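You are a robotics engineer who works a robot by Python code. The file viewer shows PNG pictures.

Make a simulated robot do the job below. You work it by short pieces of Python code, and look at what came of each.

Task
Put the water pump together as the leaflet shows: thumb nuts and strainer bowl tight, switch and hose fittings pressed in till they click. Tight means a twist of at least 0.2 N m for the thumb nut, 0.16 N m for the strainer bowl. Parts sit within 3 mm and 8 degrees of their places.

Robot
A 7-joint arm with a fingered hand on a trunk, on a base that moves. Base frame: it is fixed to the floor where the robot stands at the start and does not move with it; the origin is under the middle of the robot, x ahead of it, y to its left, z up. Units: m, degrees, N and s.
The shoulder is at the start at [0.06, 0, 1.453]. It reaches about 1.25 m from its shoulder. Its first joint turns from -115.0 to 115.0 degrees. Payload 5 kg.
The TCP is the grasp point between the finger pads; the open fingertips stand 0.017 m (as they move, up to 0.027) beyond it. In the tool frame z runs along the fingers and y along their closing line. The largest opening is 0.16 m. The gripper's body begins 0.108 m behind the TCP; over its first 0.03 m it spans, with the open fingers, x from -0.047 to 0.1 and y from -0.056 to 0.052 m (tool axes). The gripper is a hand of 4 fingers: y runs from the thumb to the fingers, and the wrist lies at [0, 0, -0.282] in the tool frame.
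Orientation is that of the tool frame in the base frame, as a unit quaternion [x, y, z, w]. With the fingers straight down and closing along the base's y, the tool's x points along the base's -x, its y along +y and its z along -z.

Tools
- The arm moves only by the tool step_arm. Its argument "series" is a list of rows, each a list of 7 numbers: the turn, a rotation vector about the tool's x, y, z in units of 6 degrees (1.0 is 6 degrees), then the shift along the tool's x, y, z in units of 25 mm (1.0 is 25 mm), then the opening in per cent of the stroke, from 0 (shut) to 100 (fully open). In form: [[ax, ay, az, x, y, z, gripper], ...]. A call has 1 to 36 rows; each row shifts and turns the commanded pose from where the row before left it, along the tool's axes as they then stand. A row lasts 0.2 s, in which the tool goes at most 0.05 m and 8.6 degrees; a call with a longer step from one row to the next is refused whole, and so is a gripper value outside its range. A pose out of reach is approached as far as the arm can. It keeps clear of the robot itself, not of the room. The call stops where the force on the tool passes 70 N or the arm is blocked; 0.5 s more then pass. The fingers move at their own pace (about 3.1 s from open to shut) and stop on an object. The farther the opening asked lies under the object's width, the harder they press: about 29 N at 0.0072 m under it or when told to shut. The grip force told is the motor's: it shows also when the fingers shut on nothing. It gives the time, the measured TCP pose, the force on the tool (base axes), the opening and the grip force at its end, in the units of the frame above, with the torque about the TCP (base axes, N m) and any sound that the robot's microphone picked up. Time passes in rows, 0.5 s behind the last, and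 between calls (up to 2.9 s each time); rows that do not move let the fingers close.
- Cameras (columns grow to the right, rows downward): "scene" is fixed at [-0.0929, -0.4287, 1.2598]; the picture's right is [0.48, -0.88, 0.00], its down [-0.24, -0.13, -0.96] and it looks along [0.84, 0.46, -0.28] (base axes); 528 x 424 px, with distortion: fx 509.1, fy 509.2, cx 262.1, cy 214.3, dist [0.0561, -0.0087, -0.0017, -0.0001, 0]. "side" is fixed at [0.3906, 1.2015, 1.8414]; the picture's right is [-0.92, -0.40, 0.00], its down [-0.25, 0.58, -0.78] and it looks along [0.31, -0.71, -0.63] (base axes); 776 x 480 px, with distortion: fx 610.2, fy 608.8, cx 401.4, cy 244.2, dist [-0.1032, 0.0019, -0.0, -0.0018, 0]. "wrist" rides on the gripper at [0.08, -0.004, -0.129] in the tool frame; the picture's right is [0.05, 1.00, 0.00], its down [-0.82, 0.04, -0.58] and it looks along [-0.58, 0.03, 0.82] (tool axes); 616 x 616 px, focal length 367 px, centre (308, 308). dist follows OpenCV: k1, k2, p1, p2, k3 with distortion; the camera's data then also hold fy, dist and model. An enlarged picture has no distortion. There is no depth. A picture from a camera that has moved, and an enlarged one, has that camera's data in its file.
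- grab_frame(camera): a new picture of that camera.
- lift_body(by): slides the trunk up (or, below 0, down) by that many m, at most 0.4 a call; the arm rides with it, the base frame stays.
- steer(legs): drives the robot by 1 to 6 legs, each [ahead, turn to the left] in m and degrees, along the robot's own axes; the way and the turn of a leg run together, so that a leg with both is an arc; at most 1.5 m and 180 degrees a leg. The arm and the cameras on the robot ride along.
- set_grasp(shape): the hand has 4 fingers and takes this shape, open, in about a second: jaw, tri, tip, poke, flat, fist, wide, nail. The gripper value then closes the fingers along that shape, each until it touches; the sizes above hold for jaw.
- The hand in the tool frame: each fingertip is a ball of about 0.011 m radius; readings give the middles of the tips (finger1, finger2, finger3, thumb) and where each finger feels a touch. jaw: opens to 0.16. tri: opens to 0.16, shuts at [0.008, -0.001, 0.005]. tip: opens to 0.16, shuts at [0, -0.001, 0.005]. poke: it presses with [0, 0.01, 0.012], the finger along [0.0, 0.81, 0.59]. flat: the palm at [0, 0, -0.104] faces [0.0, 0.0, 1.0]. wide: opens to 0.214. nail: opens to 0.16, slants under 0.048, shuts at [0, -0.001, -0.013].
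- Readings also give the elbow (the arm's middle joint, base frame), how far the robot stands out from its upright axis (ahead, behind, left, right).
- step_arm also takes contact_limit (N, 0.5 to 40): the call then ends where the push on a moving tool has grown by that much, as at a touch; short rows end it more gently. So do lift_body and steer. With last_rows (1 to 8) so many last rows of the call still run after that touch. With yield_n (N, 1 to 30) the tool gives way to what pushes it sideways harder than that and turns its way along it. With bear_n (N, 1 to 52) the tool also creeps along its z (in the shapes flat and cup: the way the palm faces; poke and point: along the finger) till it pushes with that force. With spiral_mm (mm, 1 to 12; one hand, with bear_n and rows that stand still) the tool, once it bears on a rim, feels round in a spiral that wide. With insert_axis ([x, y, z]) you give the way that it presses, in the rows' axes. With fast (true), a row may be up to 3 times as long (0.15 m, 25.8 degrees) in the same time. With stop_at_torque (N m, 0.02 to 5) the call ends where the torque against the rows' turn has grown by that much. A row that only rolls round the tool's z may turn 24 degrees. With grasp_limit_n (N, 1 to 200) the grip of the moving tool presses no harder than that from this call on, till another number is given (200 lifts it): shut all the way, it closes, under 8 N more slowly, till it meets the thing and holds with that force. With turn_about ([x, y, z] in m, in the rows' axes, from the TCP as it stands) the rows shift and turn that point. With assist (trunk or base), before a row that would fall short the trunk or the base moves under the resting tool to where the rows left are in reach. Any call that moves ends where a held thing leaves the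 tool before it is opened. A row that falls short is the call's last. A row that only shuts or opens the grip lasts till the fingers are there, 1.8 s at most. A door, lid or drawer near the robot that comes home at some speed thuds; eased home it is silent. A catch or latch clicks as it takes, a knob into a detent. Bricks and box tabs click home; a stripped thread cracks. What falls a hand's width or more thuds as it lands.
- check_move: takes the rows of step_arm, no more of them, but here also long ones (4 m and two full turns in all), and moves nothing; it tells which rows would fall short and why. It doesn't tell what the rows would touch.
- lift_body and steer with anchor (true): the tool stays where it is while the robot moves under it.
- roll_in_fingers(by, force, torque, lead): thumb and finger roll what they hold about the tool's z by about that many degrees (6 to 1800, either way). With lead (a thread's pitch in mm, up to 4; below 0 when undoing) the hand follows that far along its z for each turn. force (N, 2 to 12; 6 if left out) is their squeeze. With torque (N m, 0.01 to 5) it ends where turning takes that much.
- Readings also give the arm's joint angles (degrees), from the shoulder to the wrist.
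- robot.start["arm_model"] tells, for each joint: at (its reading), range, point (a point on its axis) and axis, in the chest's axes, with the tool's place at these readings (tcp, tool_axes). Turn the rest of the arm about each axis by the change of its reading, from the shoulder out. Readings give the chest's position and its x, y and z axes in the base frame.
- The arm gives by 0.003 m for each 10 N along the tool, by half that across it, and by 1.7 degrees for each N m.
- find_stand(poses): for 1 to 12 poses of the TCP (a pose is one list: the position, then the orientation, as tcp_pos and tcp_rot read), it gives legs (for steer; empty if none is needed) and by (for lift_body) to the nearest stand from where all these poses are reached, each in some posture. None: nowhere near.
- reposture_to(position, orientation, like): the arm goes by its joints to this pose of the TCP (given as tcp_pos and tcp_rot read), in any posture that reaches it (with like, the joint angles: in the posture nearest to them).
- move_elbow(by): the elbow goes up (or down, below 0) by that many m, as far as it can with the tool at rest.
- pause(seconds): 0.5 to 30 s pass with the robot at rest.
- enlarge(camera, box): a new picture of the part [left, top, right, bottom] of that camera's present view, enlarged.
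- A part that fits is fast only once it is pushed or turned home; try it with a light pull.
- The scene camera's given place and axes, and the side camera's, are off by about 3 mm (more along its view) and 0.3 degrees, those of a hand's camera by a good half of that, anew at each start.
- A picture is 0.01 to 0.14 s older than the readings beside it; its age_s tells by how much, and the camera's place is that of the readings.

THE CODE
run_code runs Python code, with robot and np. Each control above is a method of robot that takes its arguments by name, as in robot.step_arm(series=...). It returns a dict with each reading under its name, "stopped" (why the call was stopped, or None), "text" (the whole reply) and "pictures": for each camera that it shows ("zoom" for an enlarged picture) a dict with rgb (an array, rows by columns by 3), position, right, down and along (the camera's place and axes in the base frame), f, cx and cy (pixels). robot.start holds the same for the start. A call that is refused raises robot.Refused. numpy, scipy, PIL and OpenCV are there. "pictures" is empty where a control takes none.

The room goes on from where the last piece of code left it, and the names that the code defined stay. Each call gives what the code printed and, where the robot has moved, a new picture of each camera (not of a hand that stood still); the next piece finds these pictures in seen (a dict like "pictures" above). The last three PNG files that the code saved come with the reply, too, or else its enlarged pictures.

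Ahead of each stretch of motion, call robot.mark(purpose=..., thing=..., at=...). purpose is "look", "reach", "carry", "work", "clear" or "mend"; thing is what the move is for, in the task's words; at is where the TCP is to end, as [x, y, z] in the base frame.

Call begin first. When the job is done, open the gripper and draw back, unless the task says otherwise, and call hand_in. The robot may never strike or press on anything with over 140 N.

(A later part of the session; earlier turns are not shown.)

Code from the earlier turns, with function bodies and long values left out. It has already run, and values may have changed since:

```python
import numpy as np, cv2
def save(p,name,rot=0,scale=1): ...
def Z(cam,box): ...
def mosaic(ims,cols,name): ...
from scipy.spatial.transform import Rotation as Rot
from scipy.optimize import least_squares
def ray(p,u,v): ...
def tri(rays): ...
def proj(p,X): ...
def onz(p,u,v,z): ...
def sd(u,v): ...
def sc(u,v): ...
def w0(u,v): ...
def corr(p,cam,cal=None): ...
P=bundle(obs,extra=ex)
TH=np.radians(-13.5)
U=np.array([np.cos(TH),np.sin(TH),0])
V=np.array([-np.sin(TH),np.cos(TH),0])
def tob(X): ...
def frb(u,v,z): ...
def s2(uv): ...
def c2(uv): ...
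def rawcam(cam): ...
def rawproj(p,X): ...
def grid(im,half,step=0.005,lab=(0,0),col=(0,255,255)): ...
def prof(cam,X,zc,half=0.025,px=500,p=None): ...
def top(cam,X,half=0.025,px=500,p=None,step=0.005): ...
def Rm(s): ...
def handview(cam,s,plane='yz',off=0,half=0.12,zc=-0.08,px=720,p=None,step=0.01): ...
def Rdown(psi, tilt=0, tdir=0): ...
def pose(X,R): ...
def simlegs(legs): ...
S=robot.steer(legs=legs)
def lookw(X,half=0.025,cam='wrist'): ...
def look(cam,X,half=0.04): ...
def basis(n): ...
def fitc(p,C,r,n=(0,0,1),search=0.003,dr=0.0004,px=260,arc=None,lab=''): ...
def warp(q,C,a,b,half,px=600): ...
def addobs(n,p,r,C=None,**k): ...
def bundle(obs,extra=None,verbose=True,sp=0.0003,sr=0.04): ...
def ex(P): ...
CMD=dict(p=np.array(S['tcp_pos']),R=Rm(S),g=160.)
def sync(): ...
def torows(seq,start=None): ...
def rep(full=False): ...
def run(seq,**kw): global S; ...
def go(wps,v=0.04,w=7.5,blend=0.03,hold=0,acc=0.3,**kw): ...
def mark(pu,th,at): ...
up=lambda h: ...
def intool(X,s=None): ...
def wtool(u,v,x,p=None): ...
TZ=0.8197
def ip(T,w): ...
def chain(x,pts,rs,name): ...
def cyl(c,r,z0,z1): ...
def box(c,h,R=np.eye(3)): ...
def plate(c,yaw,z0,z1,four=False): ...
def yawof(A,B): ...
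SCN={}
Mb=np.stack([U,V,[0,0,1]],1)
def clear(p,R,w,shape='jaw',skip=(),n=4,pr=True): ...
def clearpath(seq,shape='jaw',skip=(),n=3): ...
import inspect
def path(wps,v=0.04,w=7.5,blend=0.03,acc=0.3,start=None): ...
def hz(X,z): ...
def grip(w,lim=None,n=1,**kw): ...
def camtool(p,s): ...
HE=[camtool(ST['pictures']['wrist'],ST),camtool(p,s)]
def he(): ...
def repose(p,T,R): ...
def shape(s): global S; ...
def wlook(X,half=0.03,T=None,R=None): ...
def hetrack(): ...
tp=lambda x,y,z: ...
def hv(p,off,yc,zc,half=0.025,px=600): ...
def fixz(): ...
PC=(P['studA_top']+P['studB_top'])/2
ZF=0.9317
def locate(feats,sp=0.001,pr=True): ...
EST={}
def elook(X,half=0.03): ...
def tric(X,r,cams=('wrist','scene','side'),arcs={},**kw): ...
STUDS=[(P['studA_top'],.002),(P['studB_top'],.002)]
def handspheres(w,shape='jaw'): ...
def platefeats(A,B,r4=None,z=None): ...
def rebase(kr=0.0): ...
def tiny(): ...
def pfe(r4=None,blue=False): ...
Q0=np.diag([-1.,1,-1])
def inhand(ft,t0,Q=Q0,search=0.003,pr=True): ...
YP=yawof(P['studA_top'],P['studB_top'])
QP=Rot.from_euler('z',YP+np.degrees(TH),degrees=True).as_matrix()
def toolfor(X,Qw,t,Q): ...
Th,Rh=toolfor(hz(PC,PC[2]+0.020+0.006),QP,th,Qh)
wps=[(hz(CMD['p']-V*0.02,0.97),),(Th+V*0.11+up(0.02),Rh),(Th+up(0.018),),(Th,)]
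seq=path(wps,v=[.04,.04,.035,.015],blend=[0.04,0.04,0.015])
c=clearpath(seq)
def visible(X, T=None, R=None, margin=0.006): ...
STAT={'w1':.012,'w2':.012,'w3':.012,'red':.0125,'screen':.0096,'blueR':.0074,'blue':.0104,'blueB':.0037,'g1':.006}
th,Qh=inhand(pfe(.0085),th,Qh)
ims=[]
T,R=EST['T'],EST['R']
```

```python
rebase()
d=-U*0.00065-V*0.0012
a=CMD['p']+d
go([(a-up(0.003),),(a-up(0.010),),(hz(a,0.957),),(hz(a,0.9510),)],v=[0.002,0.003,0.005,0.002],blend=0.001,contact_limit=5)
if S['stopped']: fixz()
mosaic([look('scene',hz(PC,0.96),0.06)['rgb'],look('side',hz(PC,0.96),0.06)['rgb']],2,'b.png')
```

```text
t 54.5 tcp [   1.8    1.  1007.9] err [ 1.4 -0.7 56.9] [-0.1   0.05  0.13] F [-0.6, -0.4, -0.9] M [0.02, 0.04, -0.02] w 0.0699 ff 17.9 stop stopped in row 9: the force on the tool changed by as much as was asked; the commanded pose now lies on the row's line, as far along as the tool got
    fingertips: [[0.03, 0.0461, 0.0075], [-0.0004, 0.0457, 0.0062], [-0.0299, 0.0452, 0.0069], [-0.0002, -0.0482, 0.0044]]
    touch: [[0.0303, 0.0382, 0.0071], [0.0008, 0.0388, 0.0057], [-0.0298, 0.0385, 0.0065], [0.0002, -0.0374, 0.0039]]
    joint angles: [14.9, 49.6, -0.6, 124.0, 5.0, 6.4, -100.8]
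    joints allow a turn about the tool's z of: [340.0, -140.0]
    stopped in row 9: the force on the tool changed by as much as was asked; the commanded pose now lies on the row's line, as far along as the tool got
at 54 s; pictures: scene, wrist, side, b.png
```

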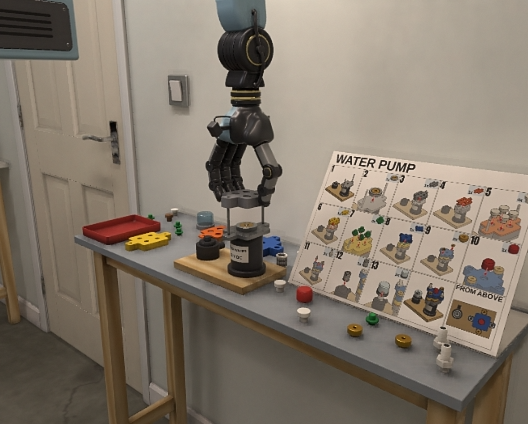

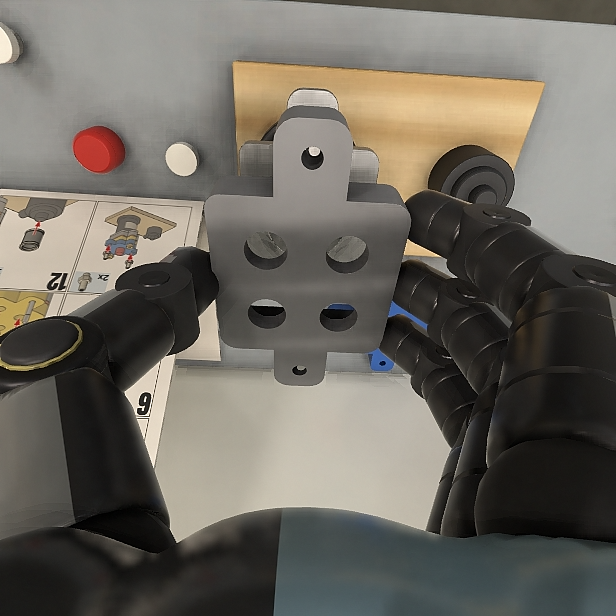

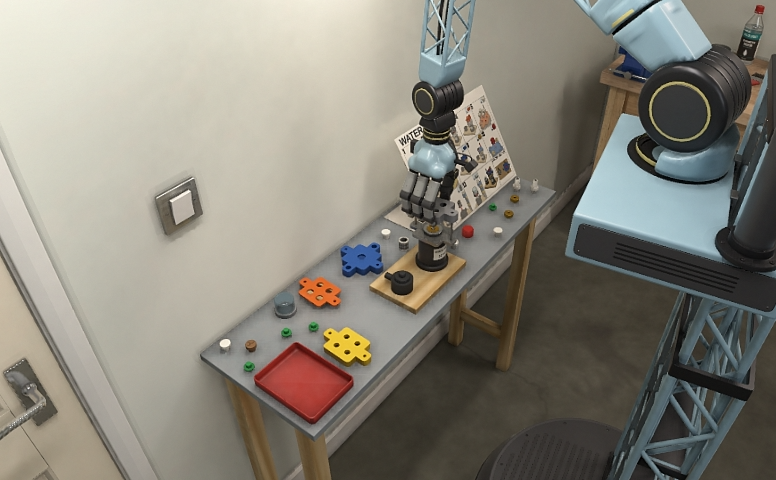

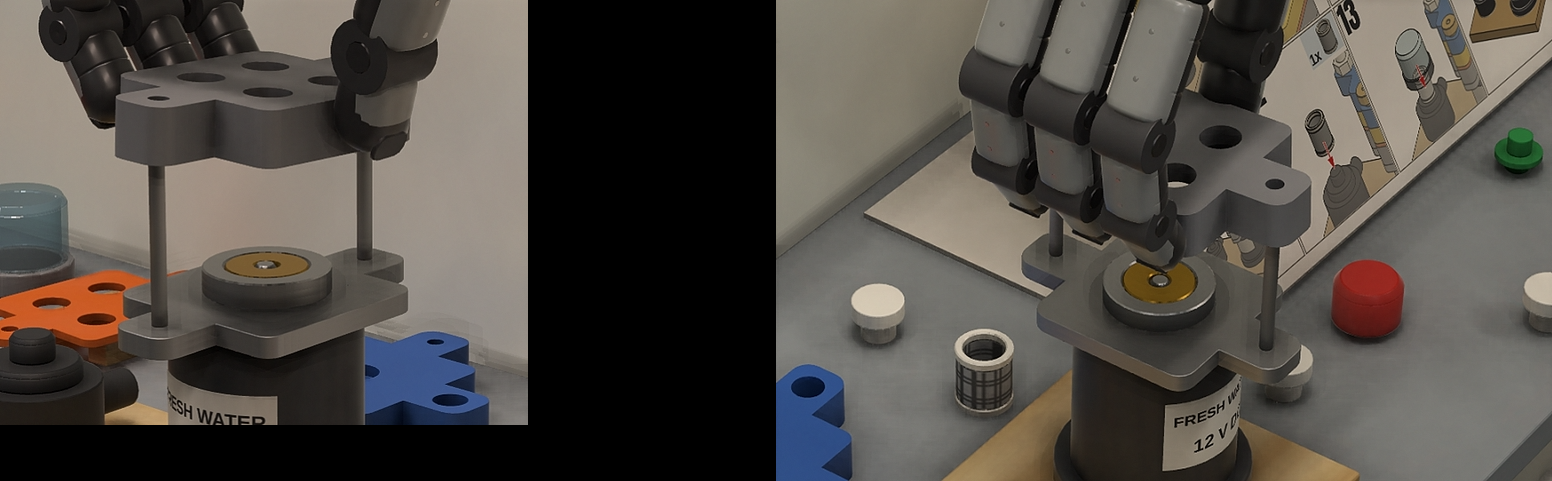

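```python
th2,Qh2=inhand(pfe(.0085),th,Qh,search=0.004);ims=EST['ims']
locate([(P[n],STAT[n]) for n in('w2','red')])
T,R=EST['T'],EST['R']
for x in(-.052,.052): print('hole bottom',np.round(tob(T+R@(th2+Qh2@np.array([x,0,-.02])))*1000,2),'top',np.round(tob(T+R@(th2+Qh2@np.array([x,0,0])))*1000,2))
XA=tric(T+R@(th2+Qh2@np.array([-.052,0,0])),.0036,('scene','side'))
mosaic([elook(P['studA_top'],0.012)['rgb'],elook(P['studB_top'],0.012)['rgb']],2,'a.png')
```

```text
inhand [-0.32 -1.39  1.42] rot [0.1  3.05 0.23] res 0.04
EST [   1.31    0.82 1008.32] -cmd [ 0.86 -0.79  0.42] rot-cmd [-0.12  0.08 -0.03] res [ 0.    0.06 -0.   -0.05]
hole bottom [-51.29  -0.57 989.52] top [ -50.29   -0.58 1009.5 ]
hole bottom [ 52.58  -0.55 984.32] top [  53.58   -0.55 1004.3 ]
  tri [ -50.68   -0.14 1010.82] res [0.07 0.07] r [np.float64(3.3), np.float64(3.52)] tool [51.98 -0.74 -2.67]
at 54 s; pictures: a.png
```

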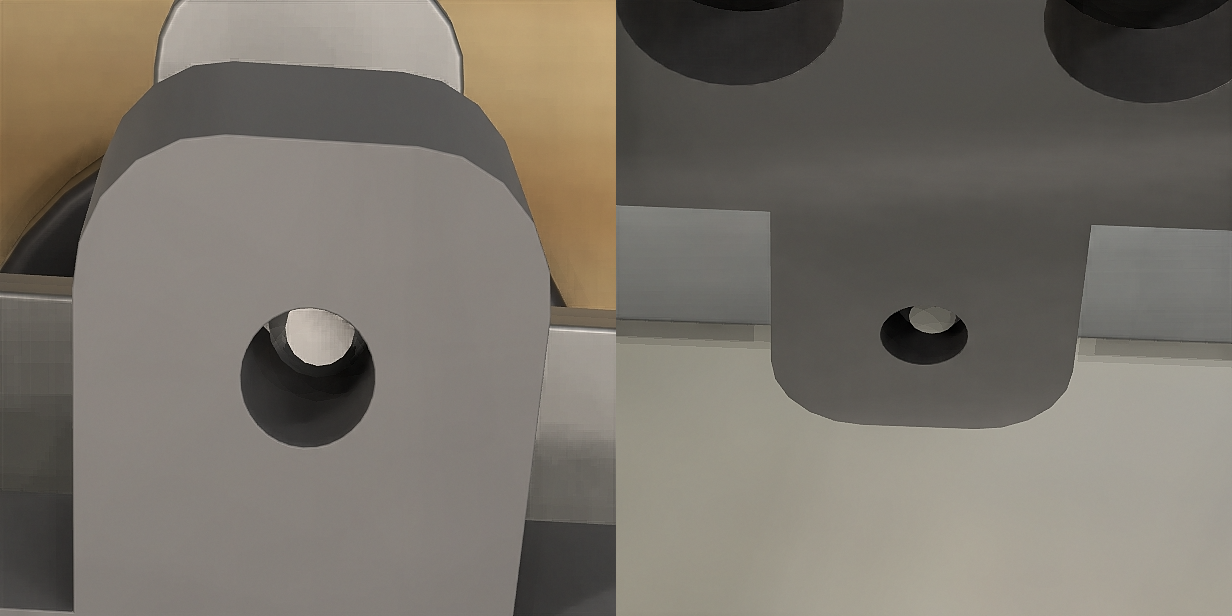

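```python
rebase()
th,Qh=th2,Qh2
Cn=T+R@th
Tn,Rn=toolfor(hz(PC,Cn[2]-0.002),QP,th,Qh)
Rn=Rn@(R.T@CMD['R'])
print(np.round((tob(Tn)-tob(T))*1000,2))
go([(Tn,Rn)],w=1.5)
zt=ZF+0.020+0.0014
go([(hz(Tn,zt+0.004),),(hz(Tn,zt-0.002),)],v=[0.005,0.002],blend=0.001,contact_limit=6,yield_n=2)
if S['stopped']: fixz()
mosaic([look('scene',hz(PC,0.96),0.06)['rgb'],look('side',hz(PC,0.96),0.06)['rgb']],2,'b.png')
```

```text
[-1.47  0.88 -2.02]
t 55.3 tcp [   1.     2.4 1007. ] err [1.1 0.7 0.7] [-0.21  0.02  0.02] F [-0.5, -1.4, -1.4] M [0.0, -0.01, 0.01] w 0.0699 ff 17.3 stop None
    fingertips: [[0.03, 0.0461, 0.0075], [-0.0004, 0.0457, 0.0062], [-0.0299, 0.0452, 0.0069], [-0.0002, -0.0482, 0.0044]]
    touch: [[0.0297, 0.0381, 0.0067], [-0.0003, 0.0389, 0.006], [-0.0302, 0.038, 0.0078], [0.0005, -0.0382, 0.0044]]
    joint angles: [15.7, 49.5, 0.3, 126.0, 4.9, 1.5, -100.9]
    joints allow a turn about the tool's z of: [350.0, -150.0]
t 58.3 tcp [ -0.6   1.8 950.9] err [-0.5  0.1 -0.2] [-0.21  0.02  0.02] F [-0.6, -0.3, 1.1] M [0.01, 0.0, -0.01] w 0.0699 ff 17.2 stop None
    fingertips: [[0.03, 0.0461, 0.0075], [-0.0004, 0.0457, 0.0062], [-0.0299, 0.0452, 0.0069], [-0.0002, -0.0482, 0.0044]]
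    touch: [[0.0298, 0.038, 0.0072], [0.0004, 0.0382, 0.0057], [-0.03, 0.0383, 0.0069], [-0.0004, -0.0384, 0.0042]]
    joint angles: [16.1, 56.4, 0.7, 123.1, 3.9, -2.5, -100.1]
    joints allow a turn about the tool's z of: [360.0, -170.0]
at 58 s; pictures: scene, wrist, side, b.png
```

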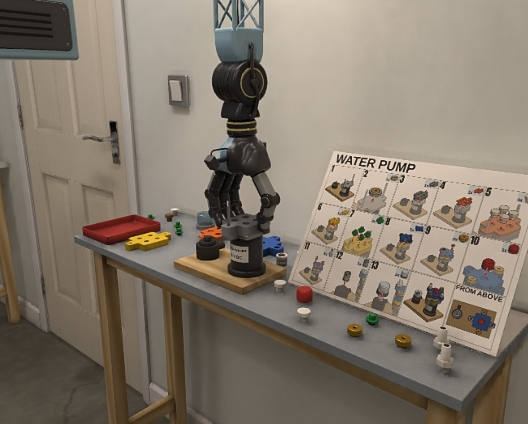

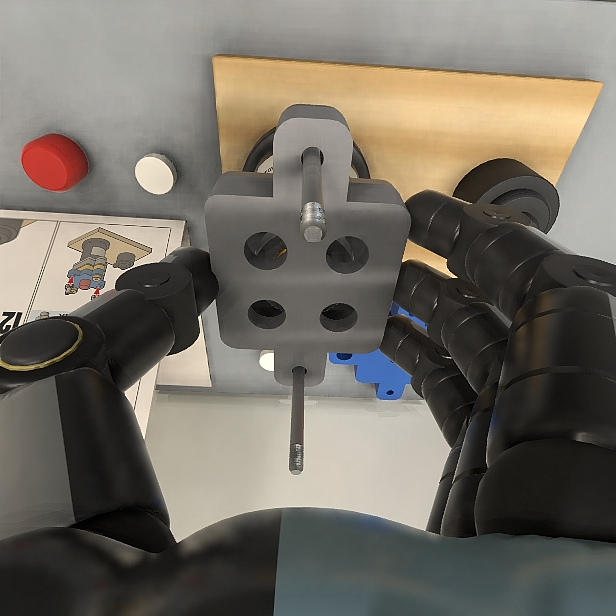

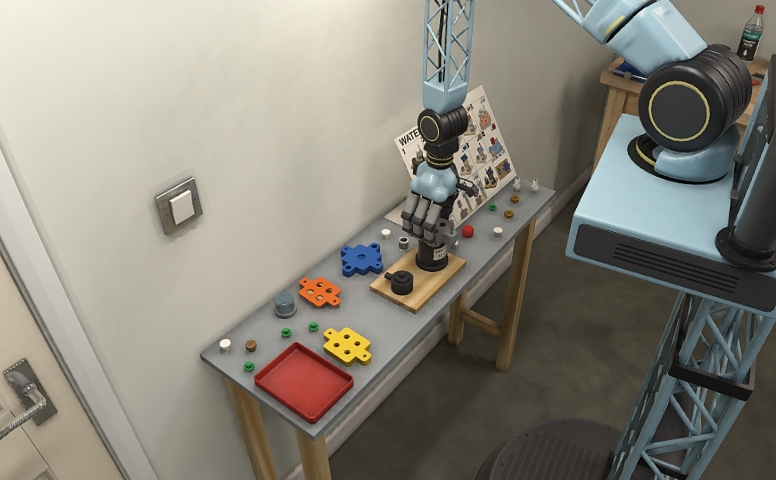

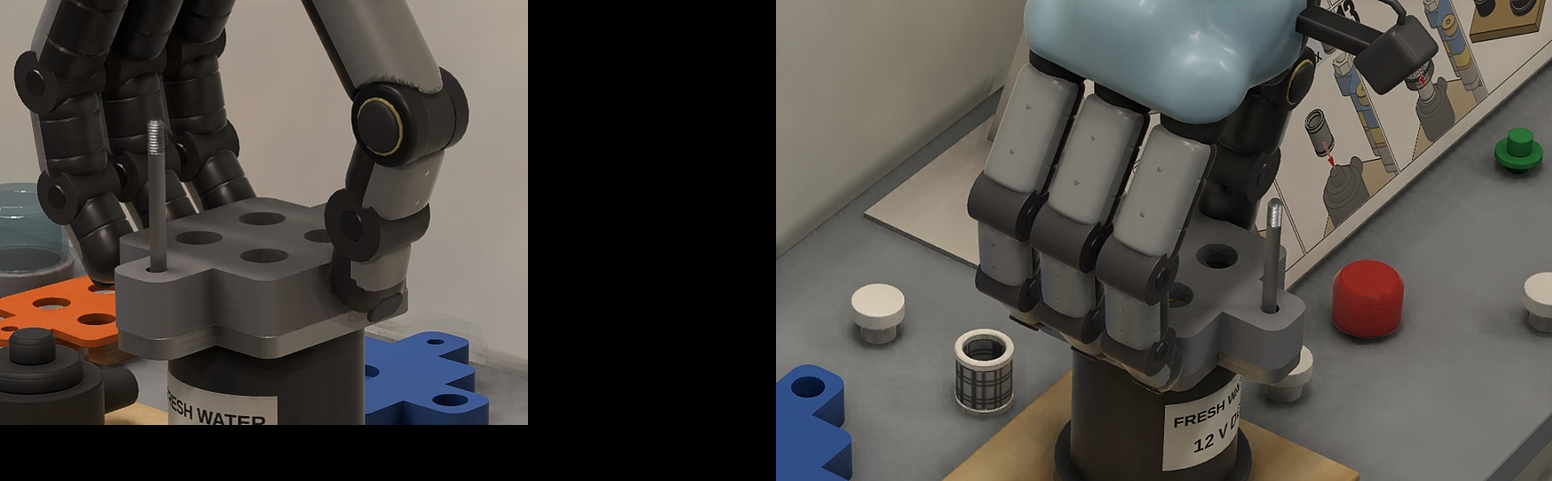

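```python
th3,Qh3=inhand(pfe(.0085),th,Qh)
locate(STUDS);T,R=EST['T'],EST['R'];print('plate top',tob(T+R@th3)*1000,np.degrees(Rot.from_matrix(R@Qh3@QP.T).as_rotvec()))
rebase()
SCN['stack']=plate((0,0),0,.9235,.9517)
# bowl position from its ring, side camera
f=fitc(look('side',hz(P['bowl'],TZ+.01),0.04),hz(P['bowl'],TZ+.010),.0255,dr=0.0008,arc=(130,330));print(tob(f['X']),f['r'])
save(f['im'],'a.png')
yo=yawof(P['orA'],P['orB']);axo=(P['orB']-P['orA'])/np.linalg.norm(P['orB']-P['orA'])
for psi in(yo,yo-180):
    for s in(0,-.015,-.024,-.028):
        print(round(psi),s,clear(hz(P['orange']+axo*s,TZ+.0198),Rdown(psi),83,'jaw',n=3,skip=['orange']))
```

```text
inhand [-0.25 -1.35  0.89] rot [-0.01  3.07  0.21] res 0.03
EST [ -0.7    1.89 951.5 ] -cmd [-0.54  0.2   0.4 ] rot-cmd [-0.19  0.03  0.04] res [ 0.01 -0.01 -0.    0.01]
plate top [ -0.3946   0.5472 950.6256] [ 0.0371 -0.0462  0.0954]
[0.1812 0.3381 0.8297] 0.025419999999999998
-4 0 [(-11.7, 'bowl', 'f3_1'), (18.9, 'wall', 'box'), (20.9, 'blue', 'th_2')]
-4 -0.015 [(-11.4, 'bowl', 'f3_1'), (16.1, 'g2', 'f1_2'), (22.1, 'blue', 'th_2')]
-4 -0.024 [(-7.6, 'bowl', 'f3_1'), (11.0, 'g2', 'f1_2'), (24.7, 'blue', 'th_2')]
-4 -0.028 [(-5.2, 'bowl', 'f3_1'), (9.3, 'g2', 'f1_2'), (26.4, 'blue', 'th_2')]
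-184 0 [(-17.3, 'wall', 'cam'), (-2.4, 'bowl', 'th_1'), (19.2, 'blue', 'f2_1')]
-184 -0.015 [(-2.3, 'wall', 'cam'), (8.2, 'bowl', 'th_1'), (18.2, 'blue', 'f1_1')]
-184 -0.024 [(6.7, 'wall', 'cam'), (15.6, 'bowl', 'th_1'), (18.8, 'blue', 'f1_1')]
-184 -0.028 [(10.7, 'wall', 'cam'), (19.0, 'blue', 'f1_1'), (19.0, 'bowl', 'th_1')]
at 58 s; pictures: a.png
```

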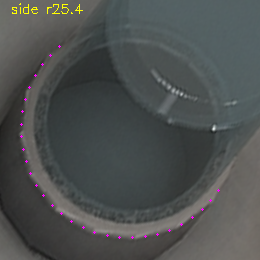

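```python
ZG=0.9507
SCN['bowl']=cyl(tob(P['bowl']),.0245,TZ,.863)
mark('clear','grey plate',hz(CMD['p'],1.03))
grip(86,200,n=1)
go_=hz(P['orange']+axo*-.023,TZ+.0198);Ro=Rdown(yo-180)
mark('reach','orange plate',go_)
wps=[(hz(CMD['p'],1.0),Rdown(0)),(frb(0.01,0.05,1.05),Rdown(-50)),(frb(0.07,0.2,1.02),Rdown(-150)),(hz(go_-U*0.012,0.93),Ro),(hz(go_-U*0.002,TZ+.05),)]
seq=path(wps,w=8.2,blend=0.04);c=clearpath(seq,skip=['stack','flange']);print(len(seq),c)
r=robot.check_move(series=torows(seq));print(r['text'])
```

```text
t 59.5 tcp [  0.2   3.  949.8] err [ 0.9  1.1 -1.7] [-0.21  0.02  0.02] F [1.0, -0.2, -0.3] M [-0.03, 0.0, -0.02] w 0.0859 ff 0.1 stop None
    mean force: [-0.39, -0.05, 1.12]
    fingertips: [[0.0293, 0.0531, 0.0071], [-0.0002, 0.0524, 0.0056], [-0.0303, 0.053, 0.0067], [0.0001, -0.0556, 0.0031]]
    joint angles: [16.1, 56.4, 0.7, 123.1, 3.9, -2.5, -100.1]
    joints allow a turn about the tool's z of: [360.0, -170.0]
29 [(7.7, 'wall', 'cam', 28), (18.5, 'studA', 'nail', 7), (21.4, 'motor', 'th_2', 0)]
every row is in reach
fingertips at the last pose, as now bent (base frame): [[0.985, 0.252, 0.862], [0.956, 0.261, 0.863], [0.928, 0.27, 0.862], [0.988, 0.365, 0.864]]
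at 59 s; pictures: scene, wrist, side
```

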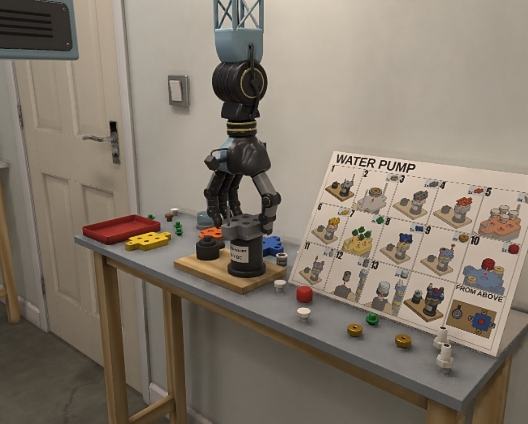

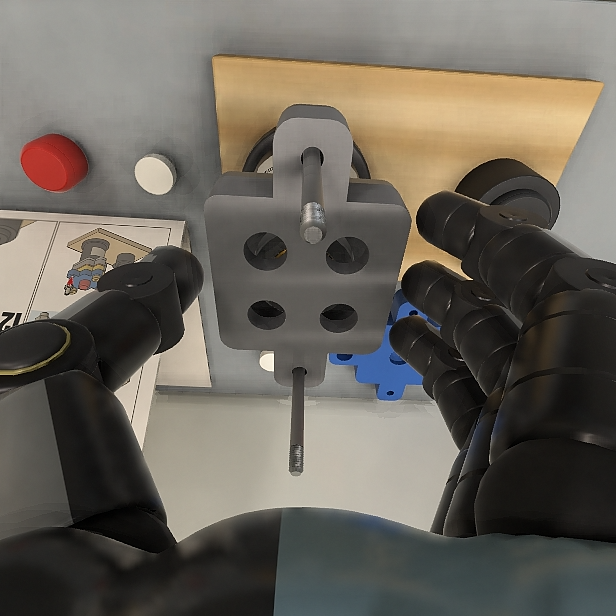

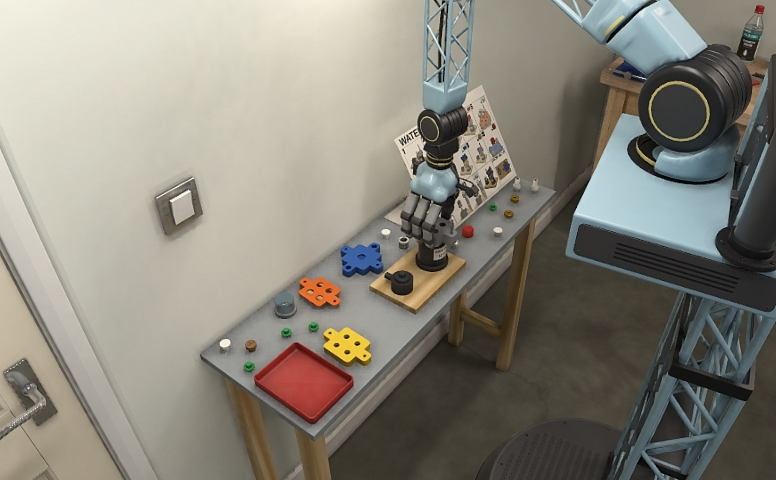

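```python
wps[-1]=(hz(go_-U*0.005,TZ+.045),)
run(path(wps,w=8.2,blend=0.04))
locate(platefeats(P['orA'],P['orB'],.0085));mosaic(EST['ims'],6,'a.png')
cp=EST['T']+EST['R']@np.array([.09,0,-.14])
save(look('side',cp,0.06),'b.png')
```

```text
t 65.6 tcp [123.1 254.7 862.6] err [-1.1  2.1 -2.1] [0.   0.   0.11] F [-0.1, -0.6, -0.1] M [0.0, -0.01, -0.03] w 0.086 ff 0.2 stop None
    fingertips: [[0.0293, 0.0531, 0.0071], [-0.0002, 0.0524, 0.0056], [-0.0303, 0.0537, 0.007], [0.0001, -0.0556, 0.0031]]
    joint angles: [-32.8, 77.8, -32.6, 93.0, 72.2, 33.6, 59.6]
    joints allow a turn about the tool's z of: [110.0, -330.0]
EST [123.82 250.4  864.61] -cmd [-0.41 -2.18 -0.09] rot-cmd [-0.    0.    0.24] res [-0.03  0.06  0.12 -0.18 -0.09 -0.11  0.1  -0.15 -0.05 -0.12 -0.05  0.51]
at 66 s; pictures: scene, wrist, side, a.png, b.png
```

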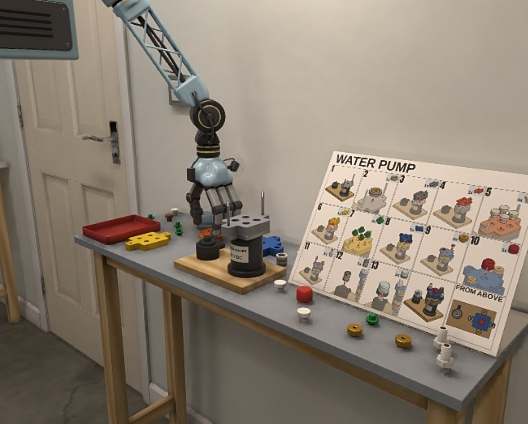

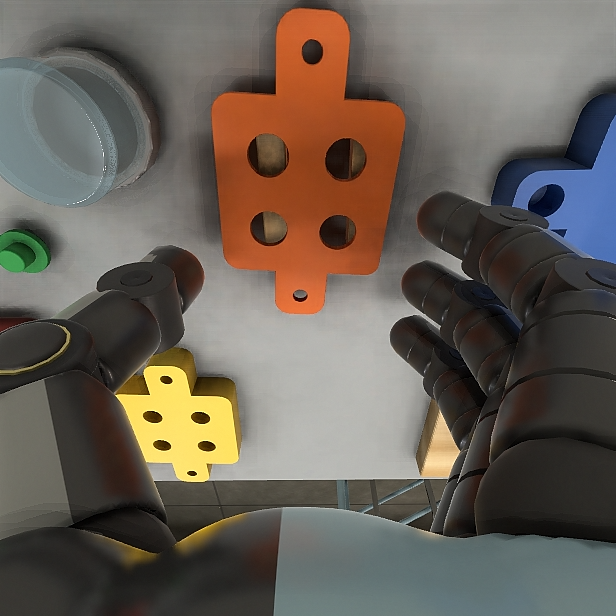

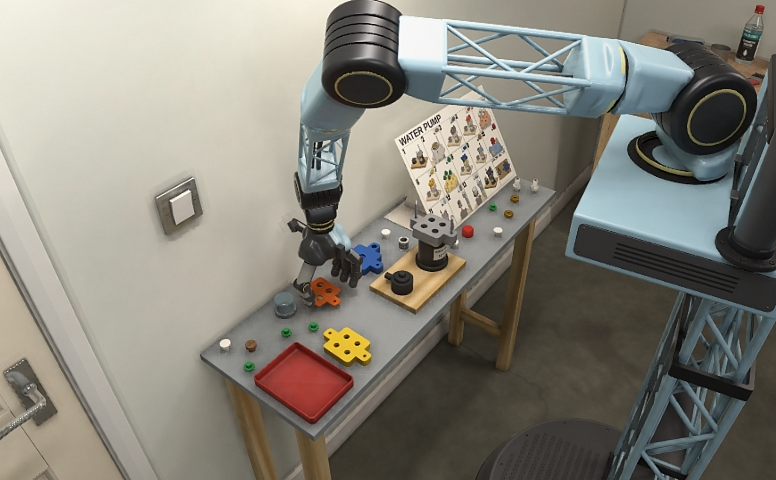

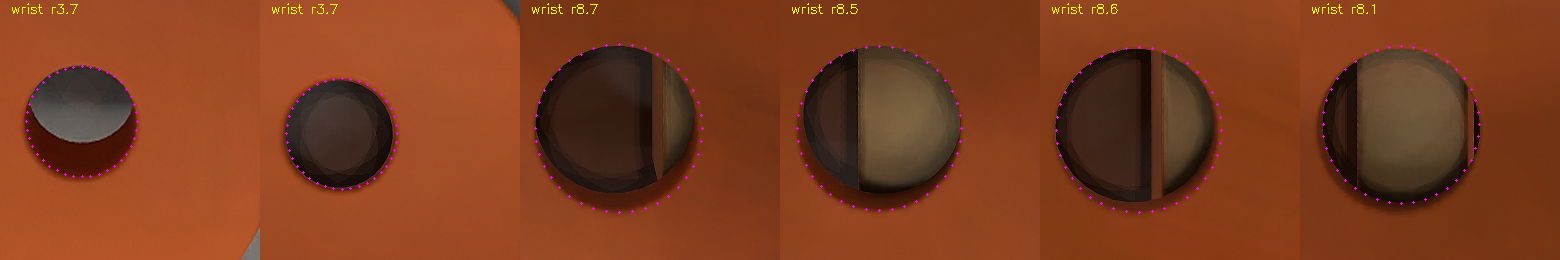

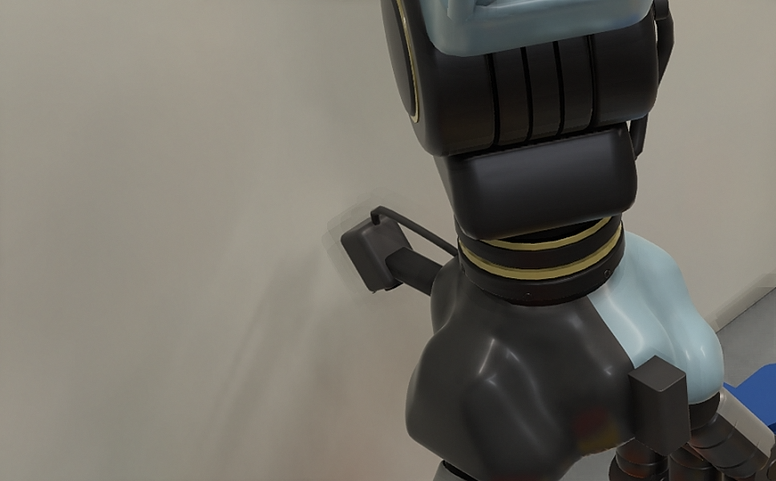

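```python
TZ=0.8200
HOFF=np.array([0.0003,0.0013,-0.0012]);RB=Mb@np.array([0.0003,0.0027,0.0002])
def he():
    t=np.mean([h[0] for h in HE],0)/1000+HOFF;M=Rot.from_rotvec(np.radians(np.mean([h[1] for h in HE],0))).as_matrix();return t,M
src=inspect.getsource(locate) if False else None
def rd(): return np.array(S['tcp_pos'])-RB
def fixz(): CMD['p']=hz(CMD['p'],rd()[2])
def locate(feats,sp=0.0015,pr=True):
    T0=.5*(CMD['p']+rd());p0=hetrack()
    t,M=he();Mc=np.stack([p0['right'],p0['down'],p0['along']],1);A,_,Bv=np.linalg.svd(Mc)
    R0=Rot.from_matrix([Rm(S),A@Bv@M.T]).mean().as_matrix()
    fs=[]
    for ft in feats:
        X,r=ft[:2];kw=dict(dr=0.0002,search=0.003);kw.update(ft[2] if len(ft)>2 else {})
        fs.append(fitc(wlook(X,r+0.008,T0,R0),X,r,**kw))
    def pose_(x): return T0+x[:3],Rot.from_rotvec(x[3:]).as_matrix()@R0
    def res(x):
        T,R=pose_(x);r=[]
        for ft,f in zip(feats,fs):
            q=corr(repose(f['p'],T,R),'wrist');r+=list((proj(q,ft[0])[0]-f['uv'])*np.linalg.norm(ft[0]-q['position'])/q['f']/0.0001)
        return np.r_[r,x[:3]/sp,np.degrees(x[3:])/np.array([.08,.08,.15])]
    s=least_squares(res,np.zeros(6),x_scale=0.001,loss='soft_l1',f_scale=2);T,R=pose_(s.x)
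    EST.update(T=T,R=R,t=S['clock'],ims=[f['im'] for f in fs],fs=fs)
    if pr: print('EST',np.round(tob(T)*1000,2),'-cmd',np.round(Mb.T@(T-CMD['p'])*1000,2),'-read',np.round(Mb.T@(T-rd())*1000,1),'rot-cmd',np.round(Mb.T@np.degrees(Rot.from_matrix(R@CMD['R'].T).as_rotvec()),2),'res',np.round(np.abs(s.fun[:-6]).max()*.1,2),'r',[round(float(f['r'])*1000,1) for f in fs])
    return T,R
def rep(full=False):
    e=rd()-CMD['p'];er=np.degrees(Rot.from_matrix(Rm(S)@CMD['R'].T).as_rotvec())
    print('t',S['clock'],'tcp',np.round(tob(rd())*1000,1),'err',np.round(Mb.T@e*1e3,1),np.round(Mb.T@er,2),'F',S['force'],'M',S['ft_torque'],'w',S['grip_width'],'ff',S['finger_force'],'elbow',np.round(tob(S['elbow']),2))
    skip=('clock','tcp_pos','tcp_rot','force:','ft_torque','grip_width','finger_force','shape','elbow','trunk','robot x','stands','chest','joints allow')
    for l in S['text'].split('\n'):
        if full or not l.startswith(skip): print('   ',l)
locate(platefeats(P['orA'],P['orB'],.0085)[:5]);rebase()
go_=hz(P['orange']+axo*-.023,TZ+.0197)
go([(hz(go_,TZ+.034),),(go_,)],v=[0.005,0.004],blend=0.003,contact_limit=3)
if S['stopped']: fixz()
locate(platefeats(P['orA'],P['orB'],.0085)[:5]);tiny()
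```

```text
EST [123.81 251.64 863.54] -cmd [-0.42 -0.94 -1.16] -read [ 1.  -0.3  1.1] rot-cmd [-0.01  0.04  0.11] res 0.04 r [3.8, 3.6, 8.6, 8.6, 8.5]
t 67.2 tcp [129.4 252.8 840.5] err [0.2 0.3 0.8] [0.   0.   0.11] F [-0.7, 0.3, 0.7] M [-0.02, -0.02, -0.02] w 0.086 ff 0.1 elbow [-0.11  0.36  1.5 ]
    fingertips: [[0.0293, 0.0531, 0.0071], [-0.0002, 0.0524, 0.0056], [-0.0303, 0.0537, 0.007], [0.0001, -0.0556, 0.0031]]
    joint angles: [-31.9, 80.2, -31.8, 90.2, 72.3, 33.0, 60.2]
EST [129.7  252.48 839.43] -cmd [ 0.46 -0.09 -0.27] -read [ 0.3 -0.4 -1.1] rot-cmd [-0.02  0.09  0.14] res 0.07 r [3.8, 3.6, 8.6, 8.6, 8.5]
at 67 s; pictures: scene, wrist, side, z.png
```

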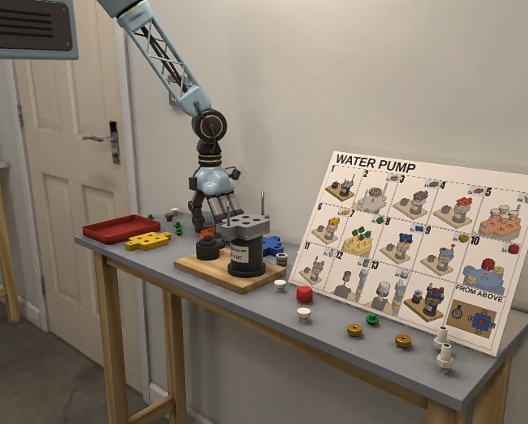

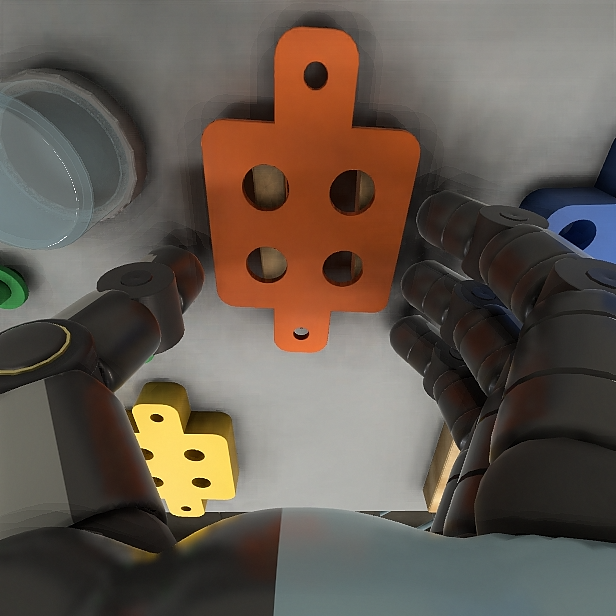

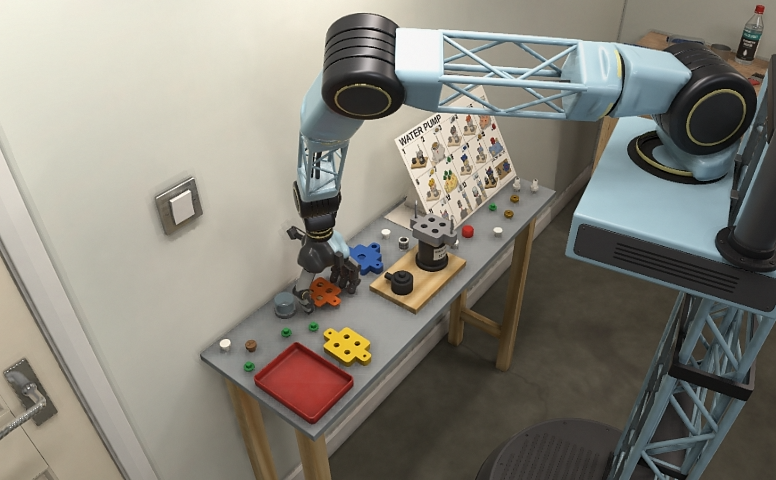

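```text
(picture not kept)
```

```python
rebase()
grip(68,10,n=2)
mark('carry','orange plate',hz(PC-U*.023,ZG+.0075))
go([(CMD['p']+up(0.02)-U*0.002,)],v=0.007)
Qf=np.diag([1.,-1,-1])
def inhand2(ft,t0,Q,**k):
    t,Qn=inhand(ft,t0,Q,pr=False,**k);Qr=Q0 if Qn[0,0]<0 else Qf
    print('inhand',np.round(t*1000,2),'rot',np.round(np.degrees(Rot.from_matrix(Qn@Qr.T).as_rotvec()),2));return t,Qn
th,Qh=inhand2(pfe(.0086),np.array([.023,0,.0043]),Qf);mosaic(EST['ims'],6,'a.png')
```

```text
t 68.9 tcp [129.2 252.8 840.6] err [-0.5  0.3  1.2] [0.   0.   0.11] F [0.4, 0.2, -0.6] M [0.0, 0.01, -0.01] w 0.0691 ff 6.4 elbow [-0.11  0.36  1.5 ]
    mean force: [-0.08, 0.09, 0.11]
    fingertips: [[0.0294, 0.047, 0.0065], [-0.0003, 0.0471, 0.0069], [-0.0305, 0.0412, 0.0053], [0.0006, -0.0482, 0.0034]]
    touch: [[0.0296, 0.0377, 0.0064], [-0.0005, 0.0381, 0.0074], -, [0.0005, -0.037, 0.004]]
    joint angles: [-31.9, 80.2, -31.8, 90.3, 72.3, 33.0, 60.2]
t 70.2 tcp [126.2 252.2 858.6] err [-1.5 -0.3 -0.8] [0.   0.   0.11] F [0.5, -0.7, 0.4] M [0.03, 0.0, -0.04] w 0.0698 ff 7.0 elbow [-0.12  0.36  1.52]
    fingertips: [[0.0297, 0.045, 0.0063], [-0.0002, 0.0466, 0.0073], [-0.0305, 0.0412, 0.0053], [0.0006, -0.0482, 0.0034]]
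    touch: [[0.0303, 0.0383, 0.0056], [-0.0005, 0.0376, 0.0058], -, [-0.0006, -0.0379, 0.0033]]
    joint angles: [-32.2, 78.1, -32.1, 92.1, 71.5, 33.3, 60.2]
inhand [22.67 -0.    3.53] rot [ 0.29  0.9  -1.05]
at 70 s; pictures: scene, wrist, side, a.png
```

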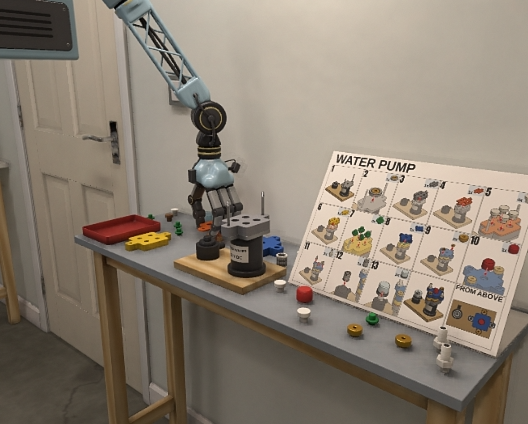

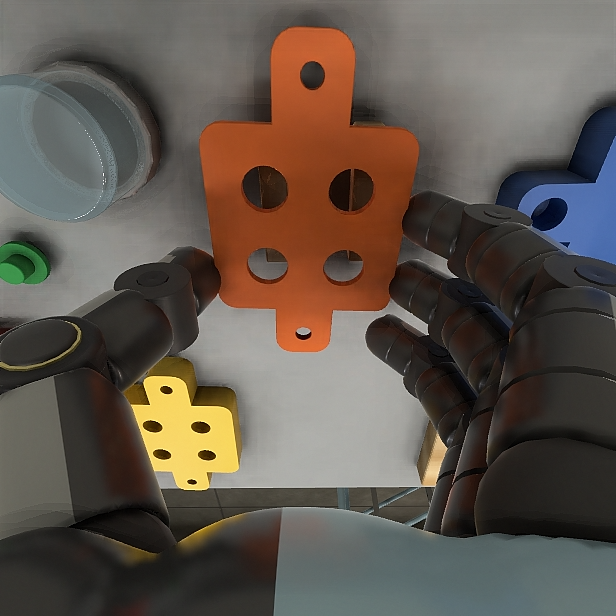

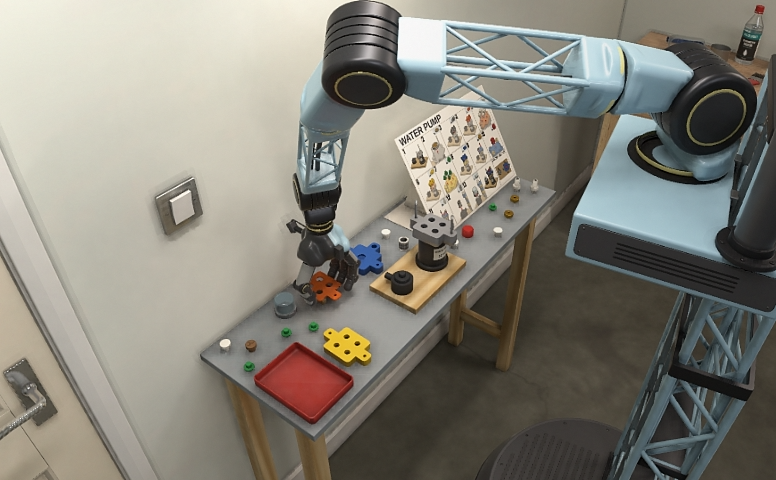

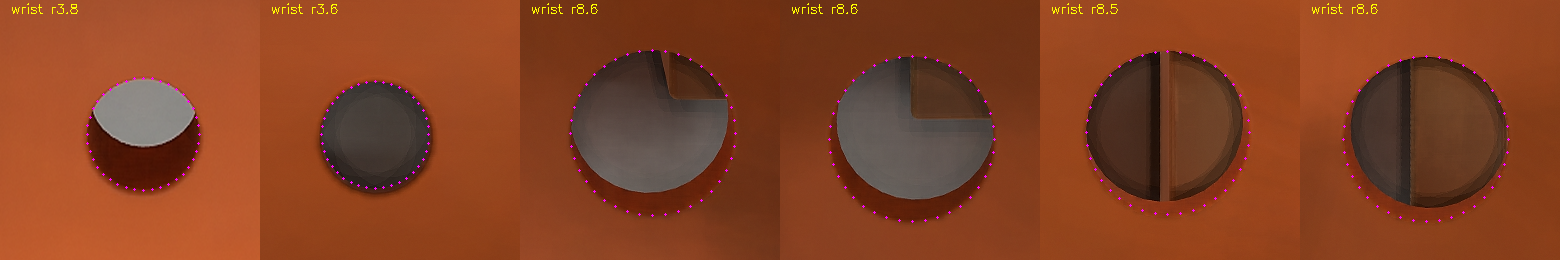

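```python
SCN.pop('orange',None);SCN['blocks']=box(np.array([.152,.251,TZ+.006]),np.array([.035,.03,.006]))
Th,Rh=toolfor(hz(PC,PC[2]+0.003+0.005),QP,th,Qh);print(tob(Th))
wps=[(hz(CMD['p']-U*0.03-V*0.01,0.95),),(hz(Th+V*0.11+U*0.02,1.04),Rh),(hz(Th,1.04),),(Th,)]
seq=path(wps,v=[.04,.04,.035,.015],blend=[0.04,0.04,0.015]);c=clearpath(seq);print(len(seq),c)
run(seq)
th,Qh=inhand2(pfe(.0086),th,Qh);ims=EST['ims']
print([n for n in STAT if visible(P[n])])
save(wlook(P['studB_top'],0.015,rd()),'a.png')
mosaic([look('scene',hz(PC,1.0),0.06)['rgb'],look('side',hz(PC,1.0),0.06)['rgb']],2,'b.png')
```

```text
[-0.0224  0.0007  1.0152]
15 [(8.5, 'wall', 'cam', 0), (17.8, 'blocks', 'nail', 0), (18.5, 'studA', 'nail', 10)]
t 73.7 tcp [ -20.9    0.4 1015.3] err [ 1.5 -0.3  0.1] [-0.27 -0.04  0.31] F [0.5, 0.1, -0.4] M [-0.02, 0.01, 0.04] w 0.0698 ff 7.2 elbow [-0.1   0.21  1.7 ]
    fingertips: [[0.0298, 0.0466, 0.0079], [-0.0002, 0.0466, 0.0073], [-0.0299, 0.0426, 0.0056], [0.0006, -0.0482, 0.0034]]
    touch: [[0.0301, 0.0383, 0.0065], [0.0003, 0.0398, 0.0059], -, [-0.0001, -0.0385, 0.0037]]
    joint angles: [-14.9, 55.5, -33.6, 126.8, 82.7, 26.9, 12.7]
inhand [22.74  0.17  4.36] rot [ 0.23 -0.55 -1.22]
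['w2', 'red']
at 74 s; pictures: scene, wrist, side, a.png, b.png
```

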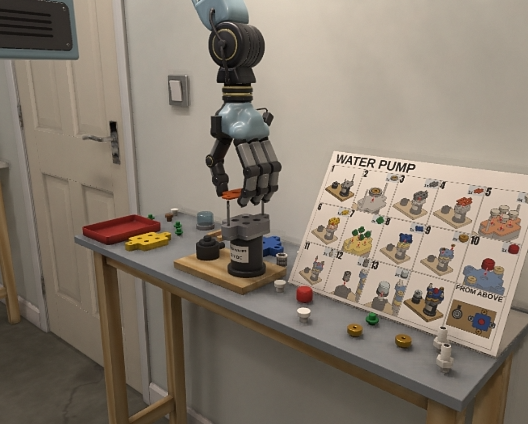

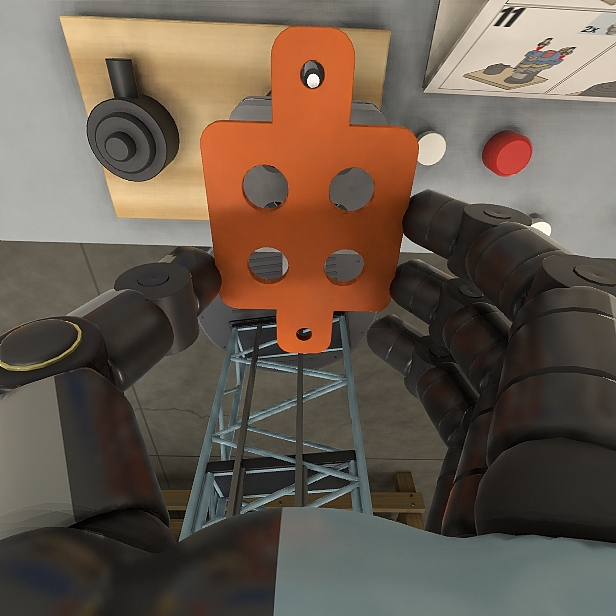

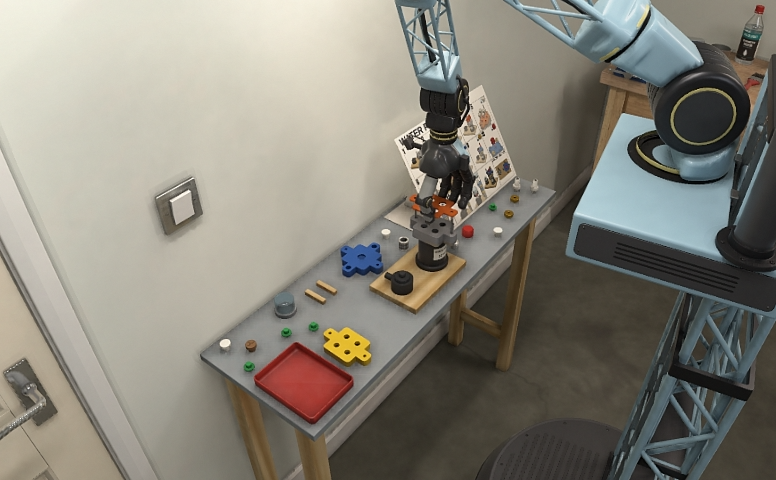

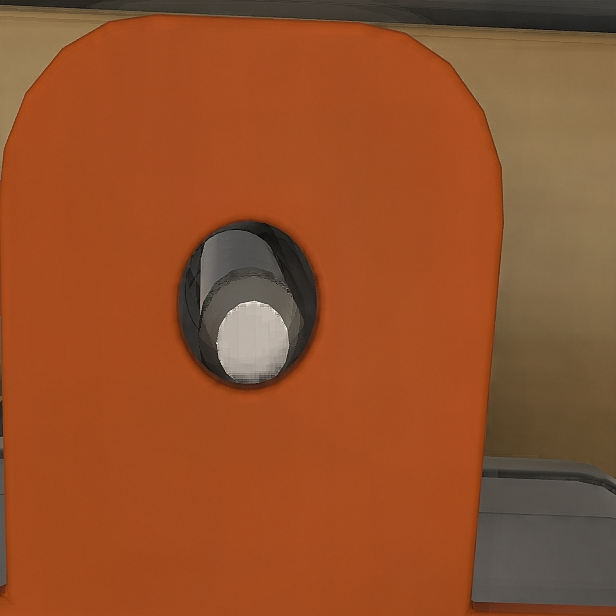

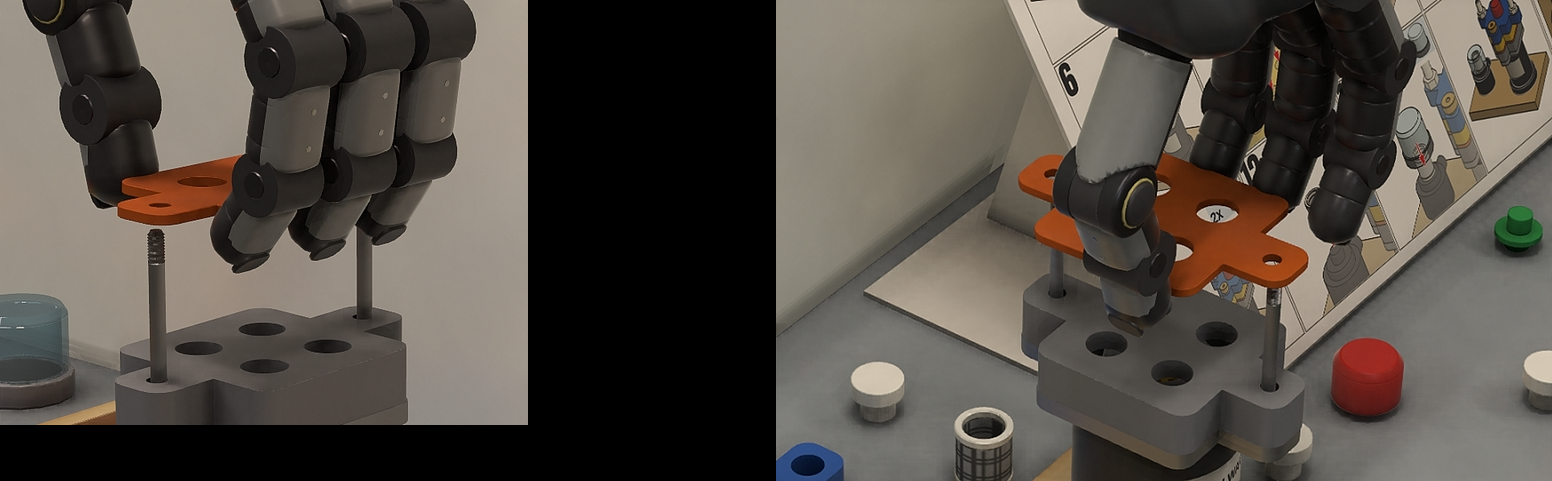

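```python
locate([(P['studB_top'],.002),(P['red'],.0125),(P['w2'],.012,dict(arc=(-80,80)))]);T,R=EST['T'],EST['R']
HA,HB=[T+R@(th+Qh@np.array([x,0,0])) for x in(-.052,.052)];print(tob(HA)*1000,tob(HB)*1000)
XA=tric(HA,.0036,('scene','side'))
mosaic(EST['ims'],5,'a.png')
```

```text
EST [ -20.25    1.19 1015.2 ] -cmd [2.11 0.49 0.01] -read [ 0.6  0.8 -0.1] rot-cmd [-0.13  0.06  0.08] res 0.1 r [2.0, 12.5, 12.0]
[ -49.575     0.321  1011.8297] [  54.3867    0.9606 1009.0814]
  tri [ -49.82    0.39 1012.01] res [0. 0.] r [np.float64(3.34), np.float64(3.75)] tool [-29.49   1.22   3.68]
at 74 s; pictures: a.png
```

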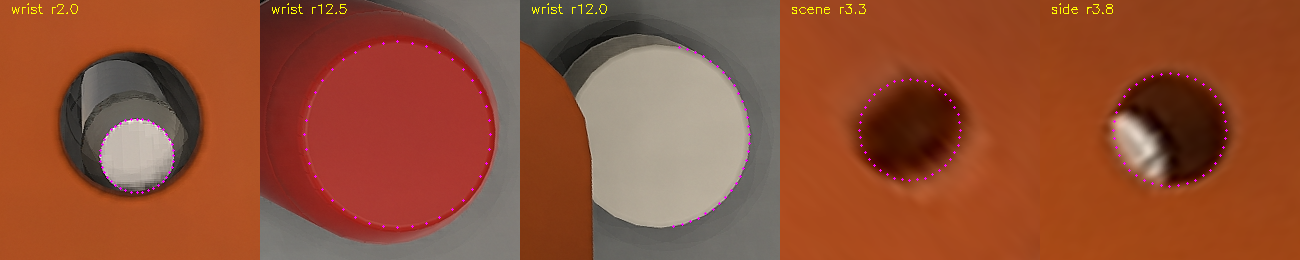

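```python
def align(X,Qw,kr=1.0):
    # command that brings the held body (th,Qh) to world pose X,Qw, from the present estimate
    T,R=EST['T'],EST['R'];Tn,Rn=toolfor(X,Qw,th,Qh)
    dr=Rot.from_matrix(Rn@R.T).as_rotvec()*kr;Rn=Rot.from_rotvec(dr).as_matrix()@R;Tn=X-Rn@th
    print('  move',np.round(Mb.T@(Tn-T)*1000,2),np.round(Mb.T@np.degrees(dr),2))
    return Tn,Rot.from_rotvec(dr).as_matrix()@CMD['R']
rebase()
Tn,Rn=align(hz(PC,PC[2]+0.003+0.002),QP)
go([(Tn,Rn)],v=0.002,w=1)
th,Qh=inhand2(pfe(.0086),th,Qh)
locate([(P['studB_top'],.002),(P['red'],.0125),(P['w2'],.012,dict(arc=(-80,80)))]);T,R=EST['T'],EST['R']
HA,HB=[T+R@(th+Qh@np.array([x,0,0])) for x in(-.052,.052)];print(tob(HA)*1000,tob(HB)*1000)
mosaic(EST['ims'],5,'a.png')
```

```text
move [-2.28 -0.24 -2.76] [ 0.18 -1.51 -0.24]
t 74.6 tcp [ -24.7   -0.7 1012. ] err [-2.2 -1.7 -0.4] [-0.06  0.01 -0.02] F [0.4, 0.0, -0.4] M [0.0, -0.01, 0.01] w 0.0698 ff 7.3 elbow [-0.1   0.2   1.71]
    fingertips: [[0.0298, 0.0466, 0.0079], [-0.0002, 0.0466, 0.0073], [-0.0299, 0.0426, 0.0056], [0.0006, -0.0482, 0.0034]]
    touch: [[0.0298, 0.0372, 0.0062], [0.0, 0.0395, 0.0062], -, [-0.0008, -0.0361, 0.004]]
    joint angles: [-13.5, 55.1, -32.0, 127.9, 88.0, 25.5, 7.3]
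inhand [22.7   0.2   4.14] rot [ 0.42 -0.45 -1.21]
EST [ -22.92    1.33 1012.52] -cmd [-0.39  0.38  0.08] -read [1.8 2.1 0.5] rot-cmd [-0.02  0.09 -0.12] res 0.1 r [2.0, 12.5, 11.9]
[ -52.1926    0.6955 1008.5209] [  51.8072    0.5134 1008.6624]
at 75 s; pictures: scene, wrist, side, a.png
```

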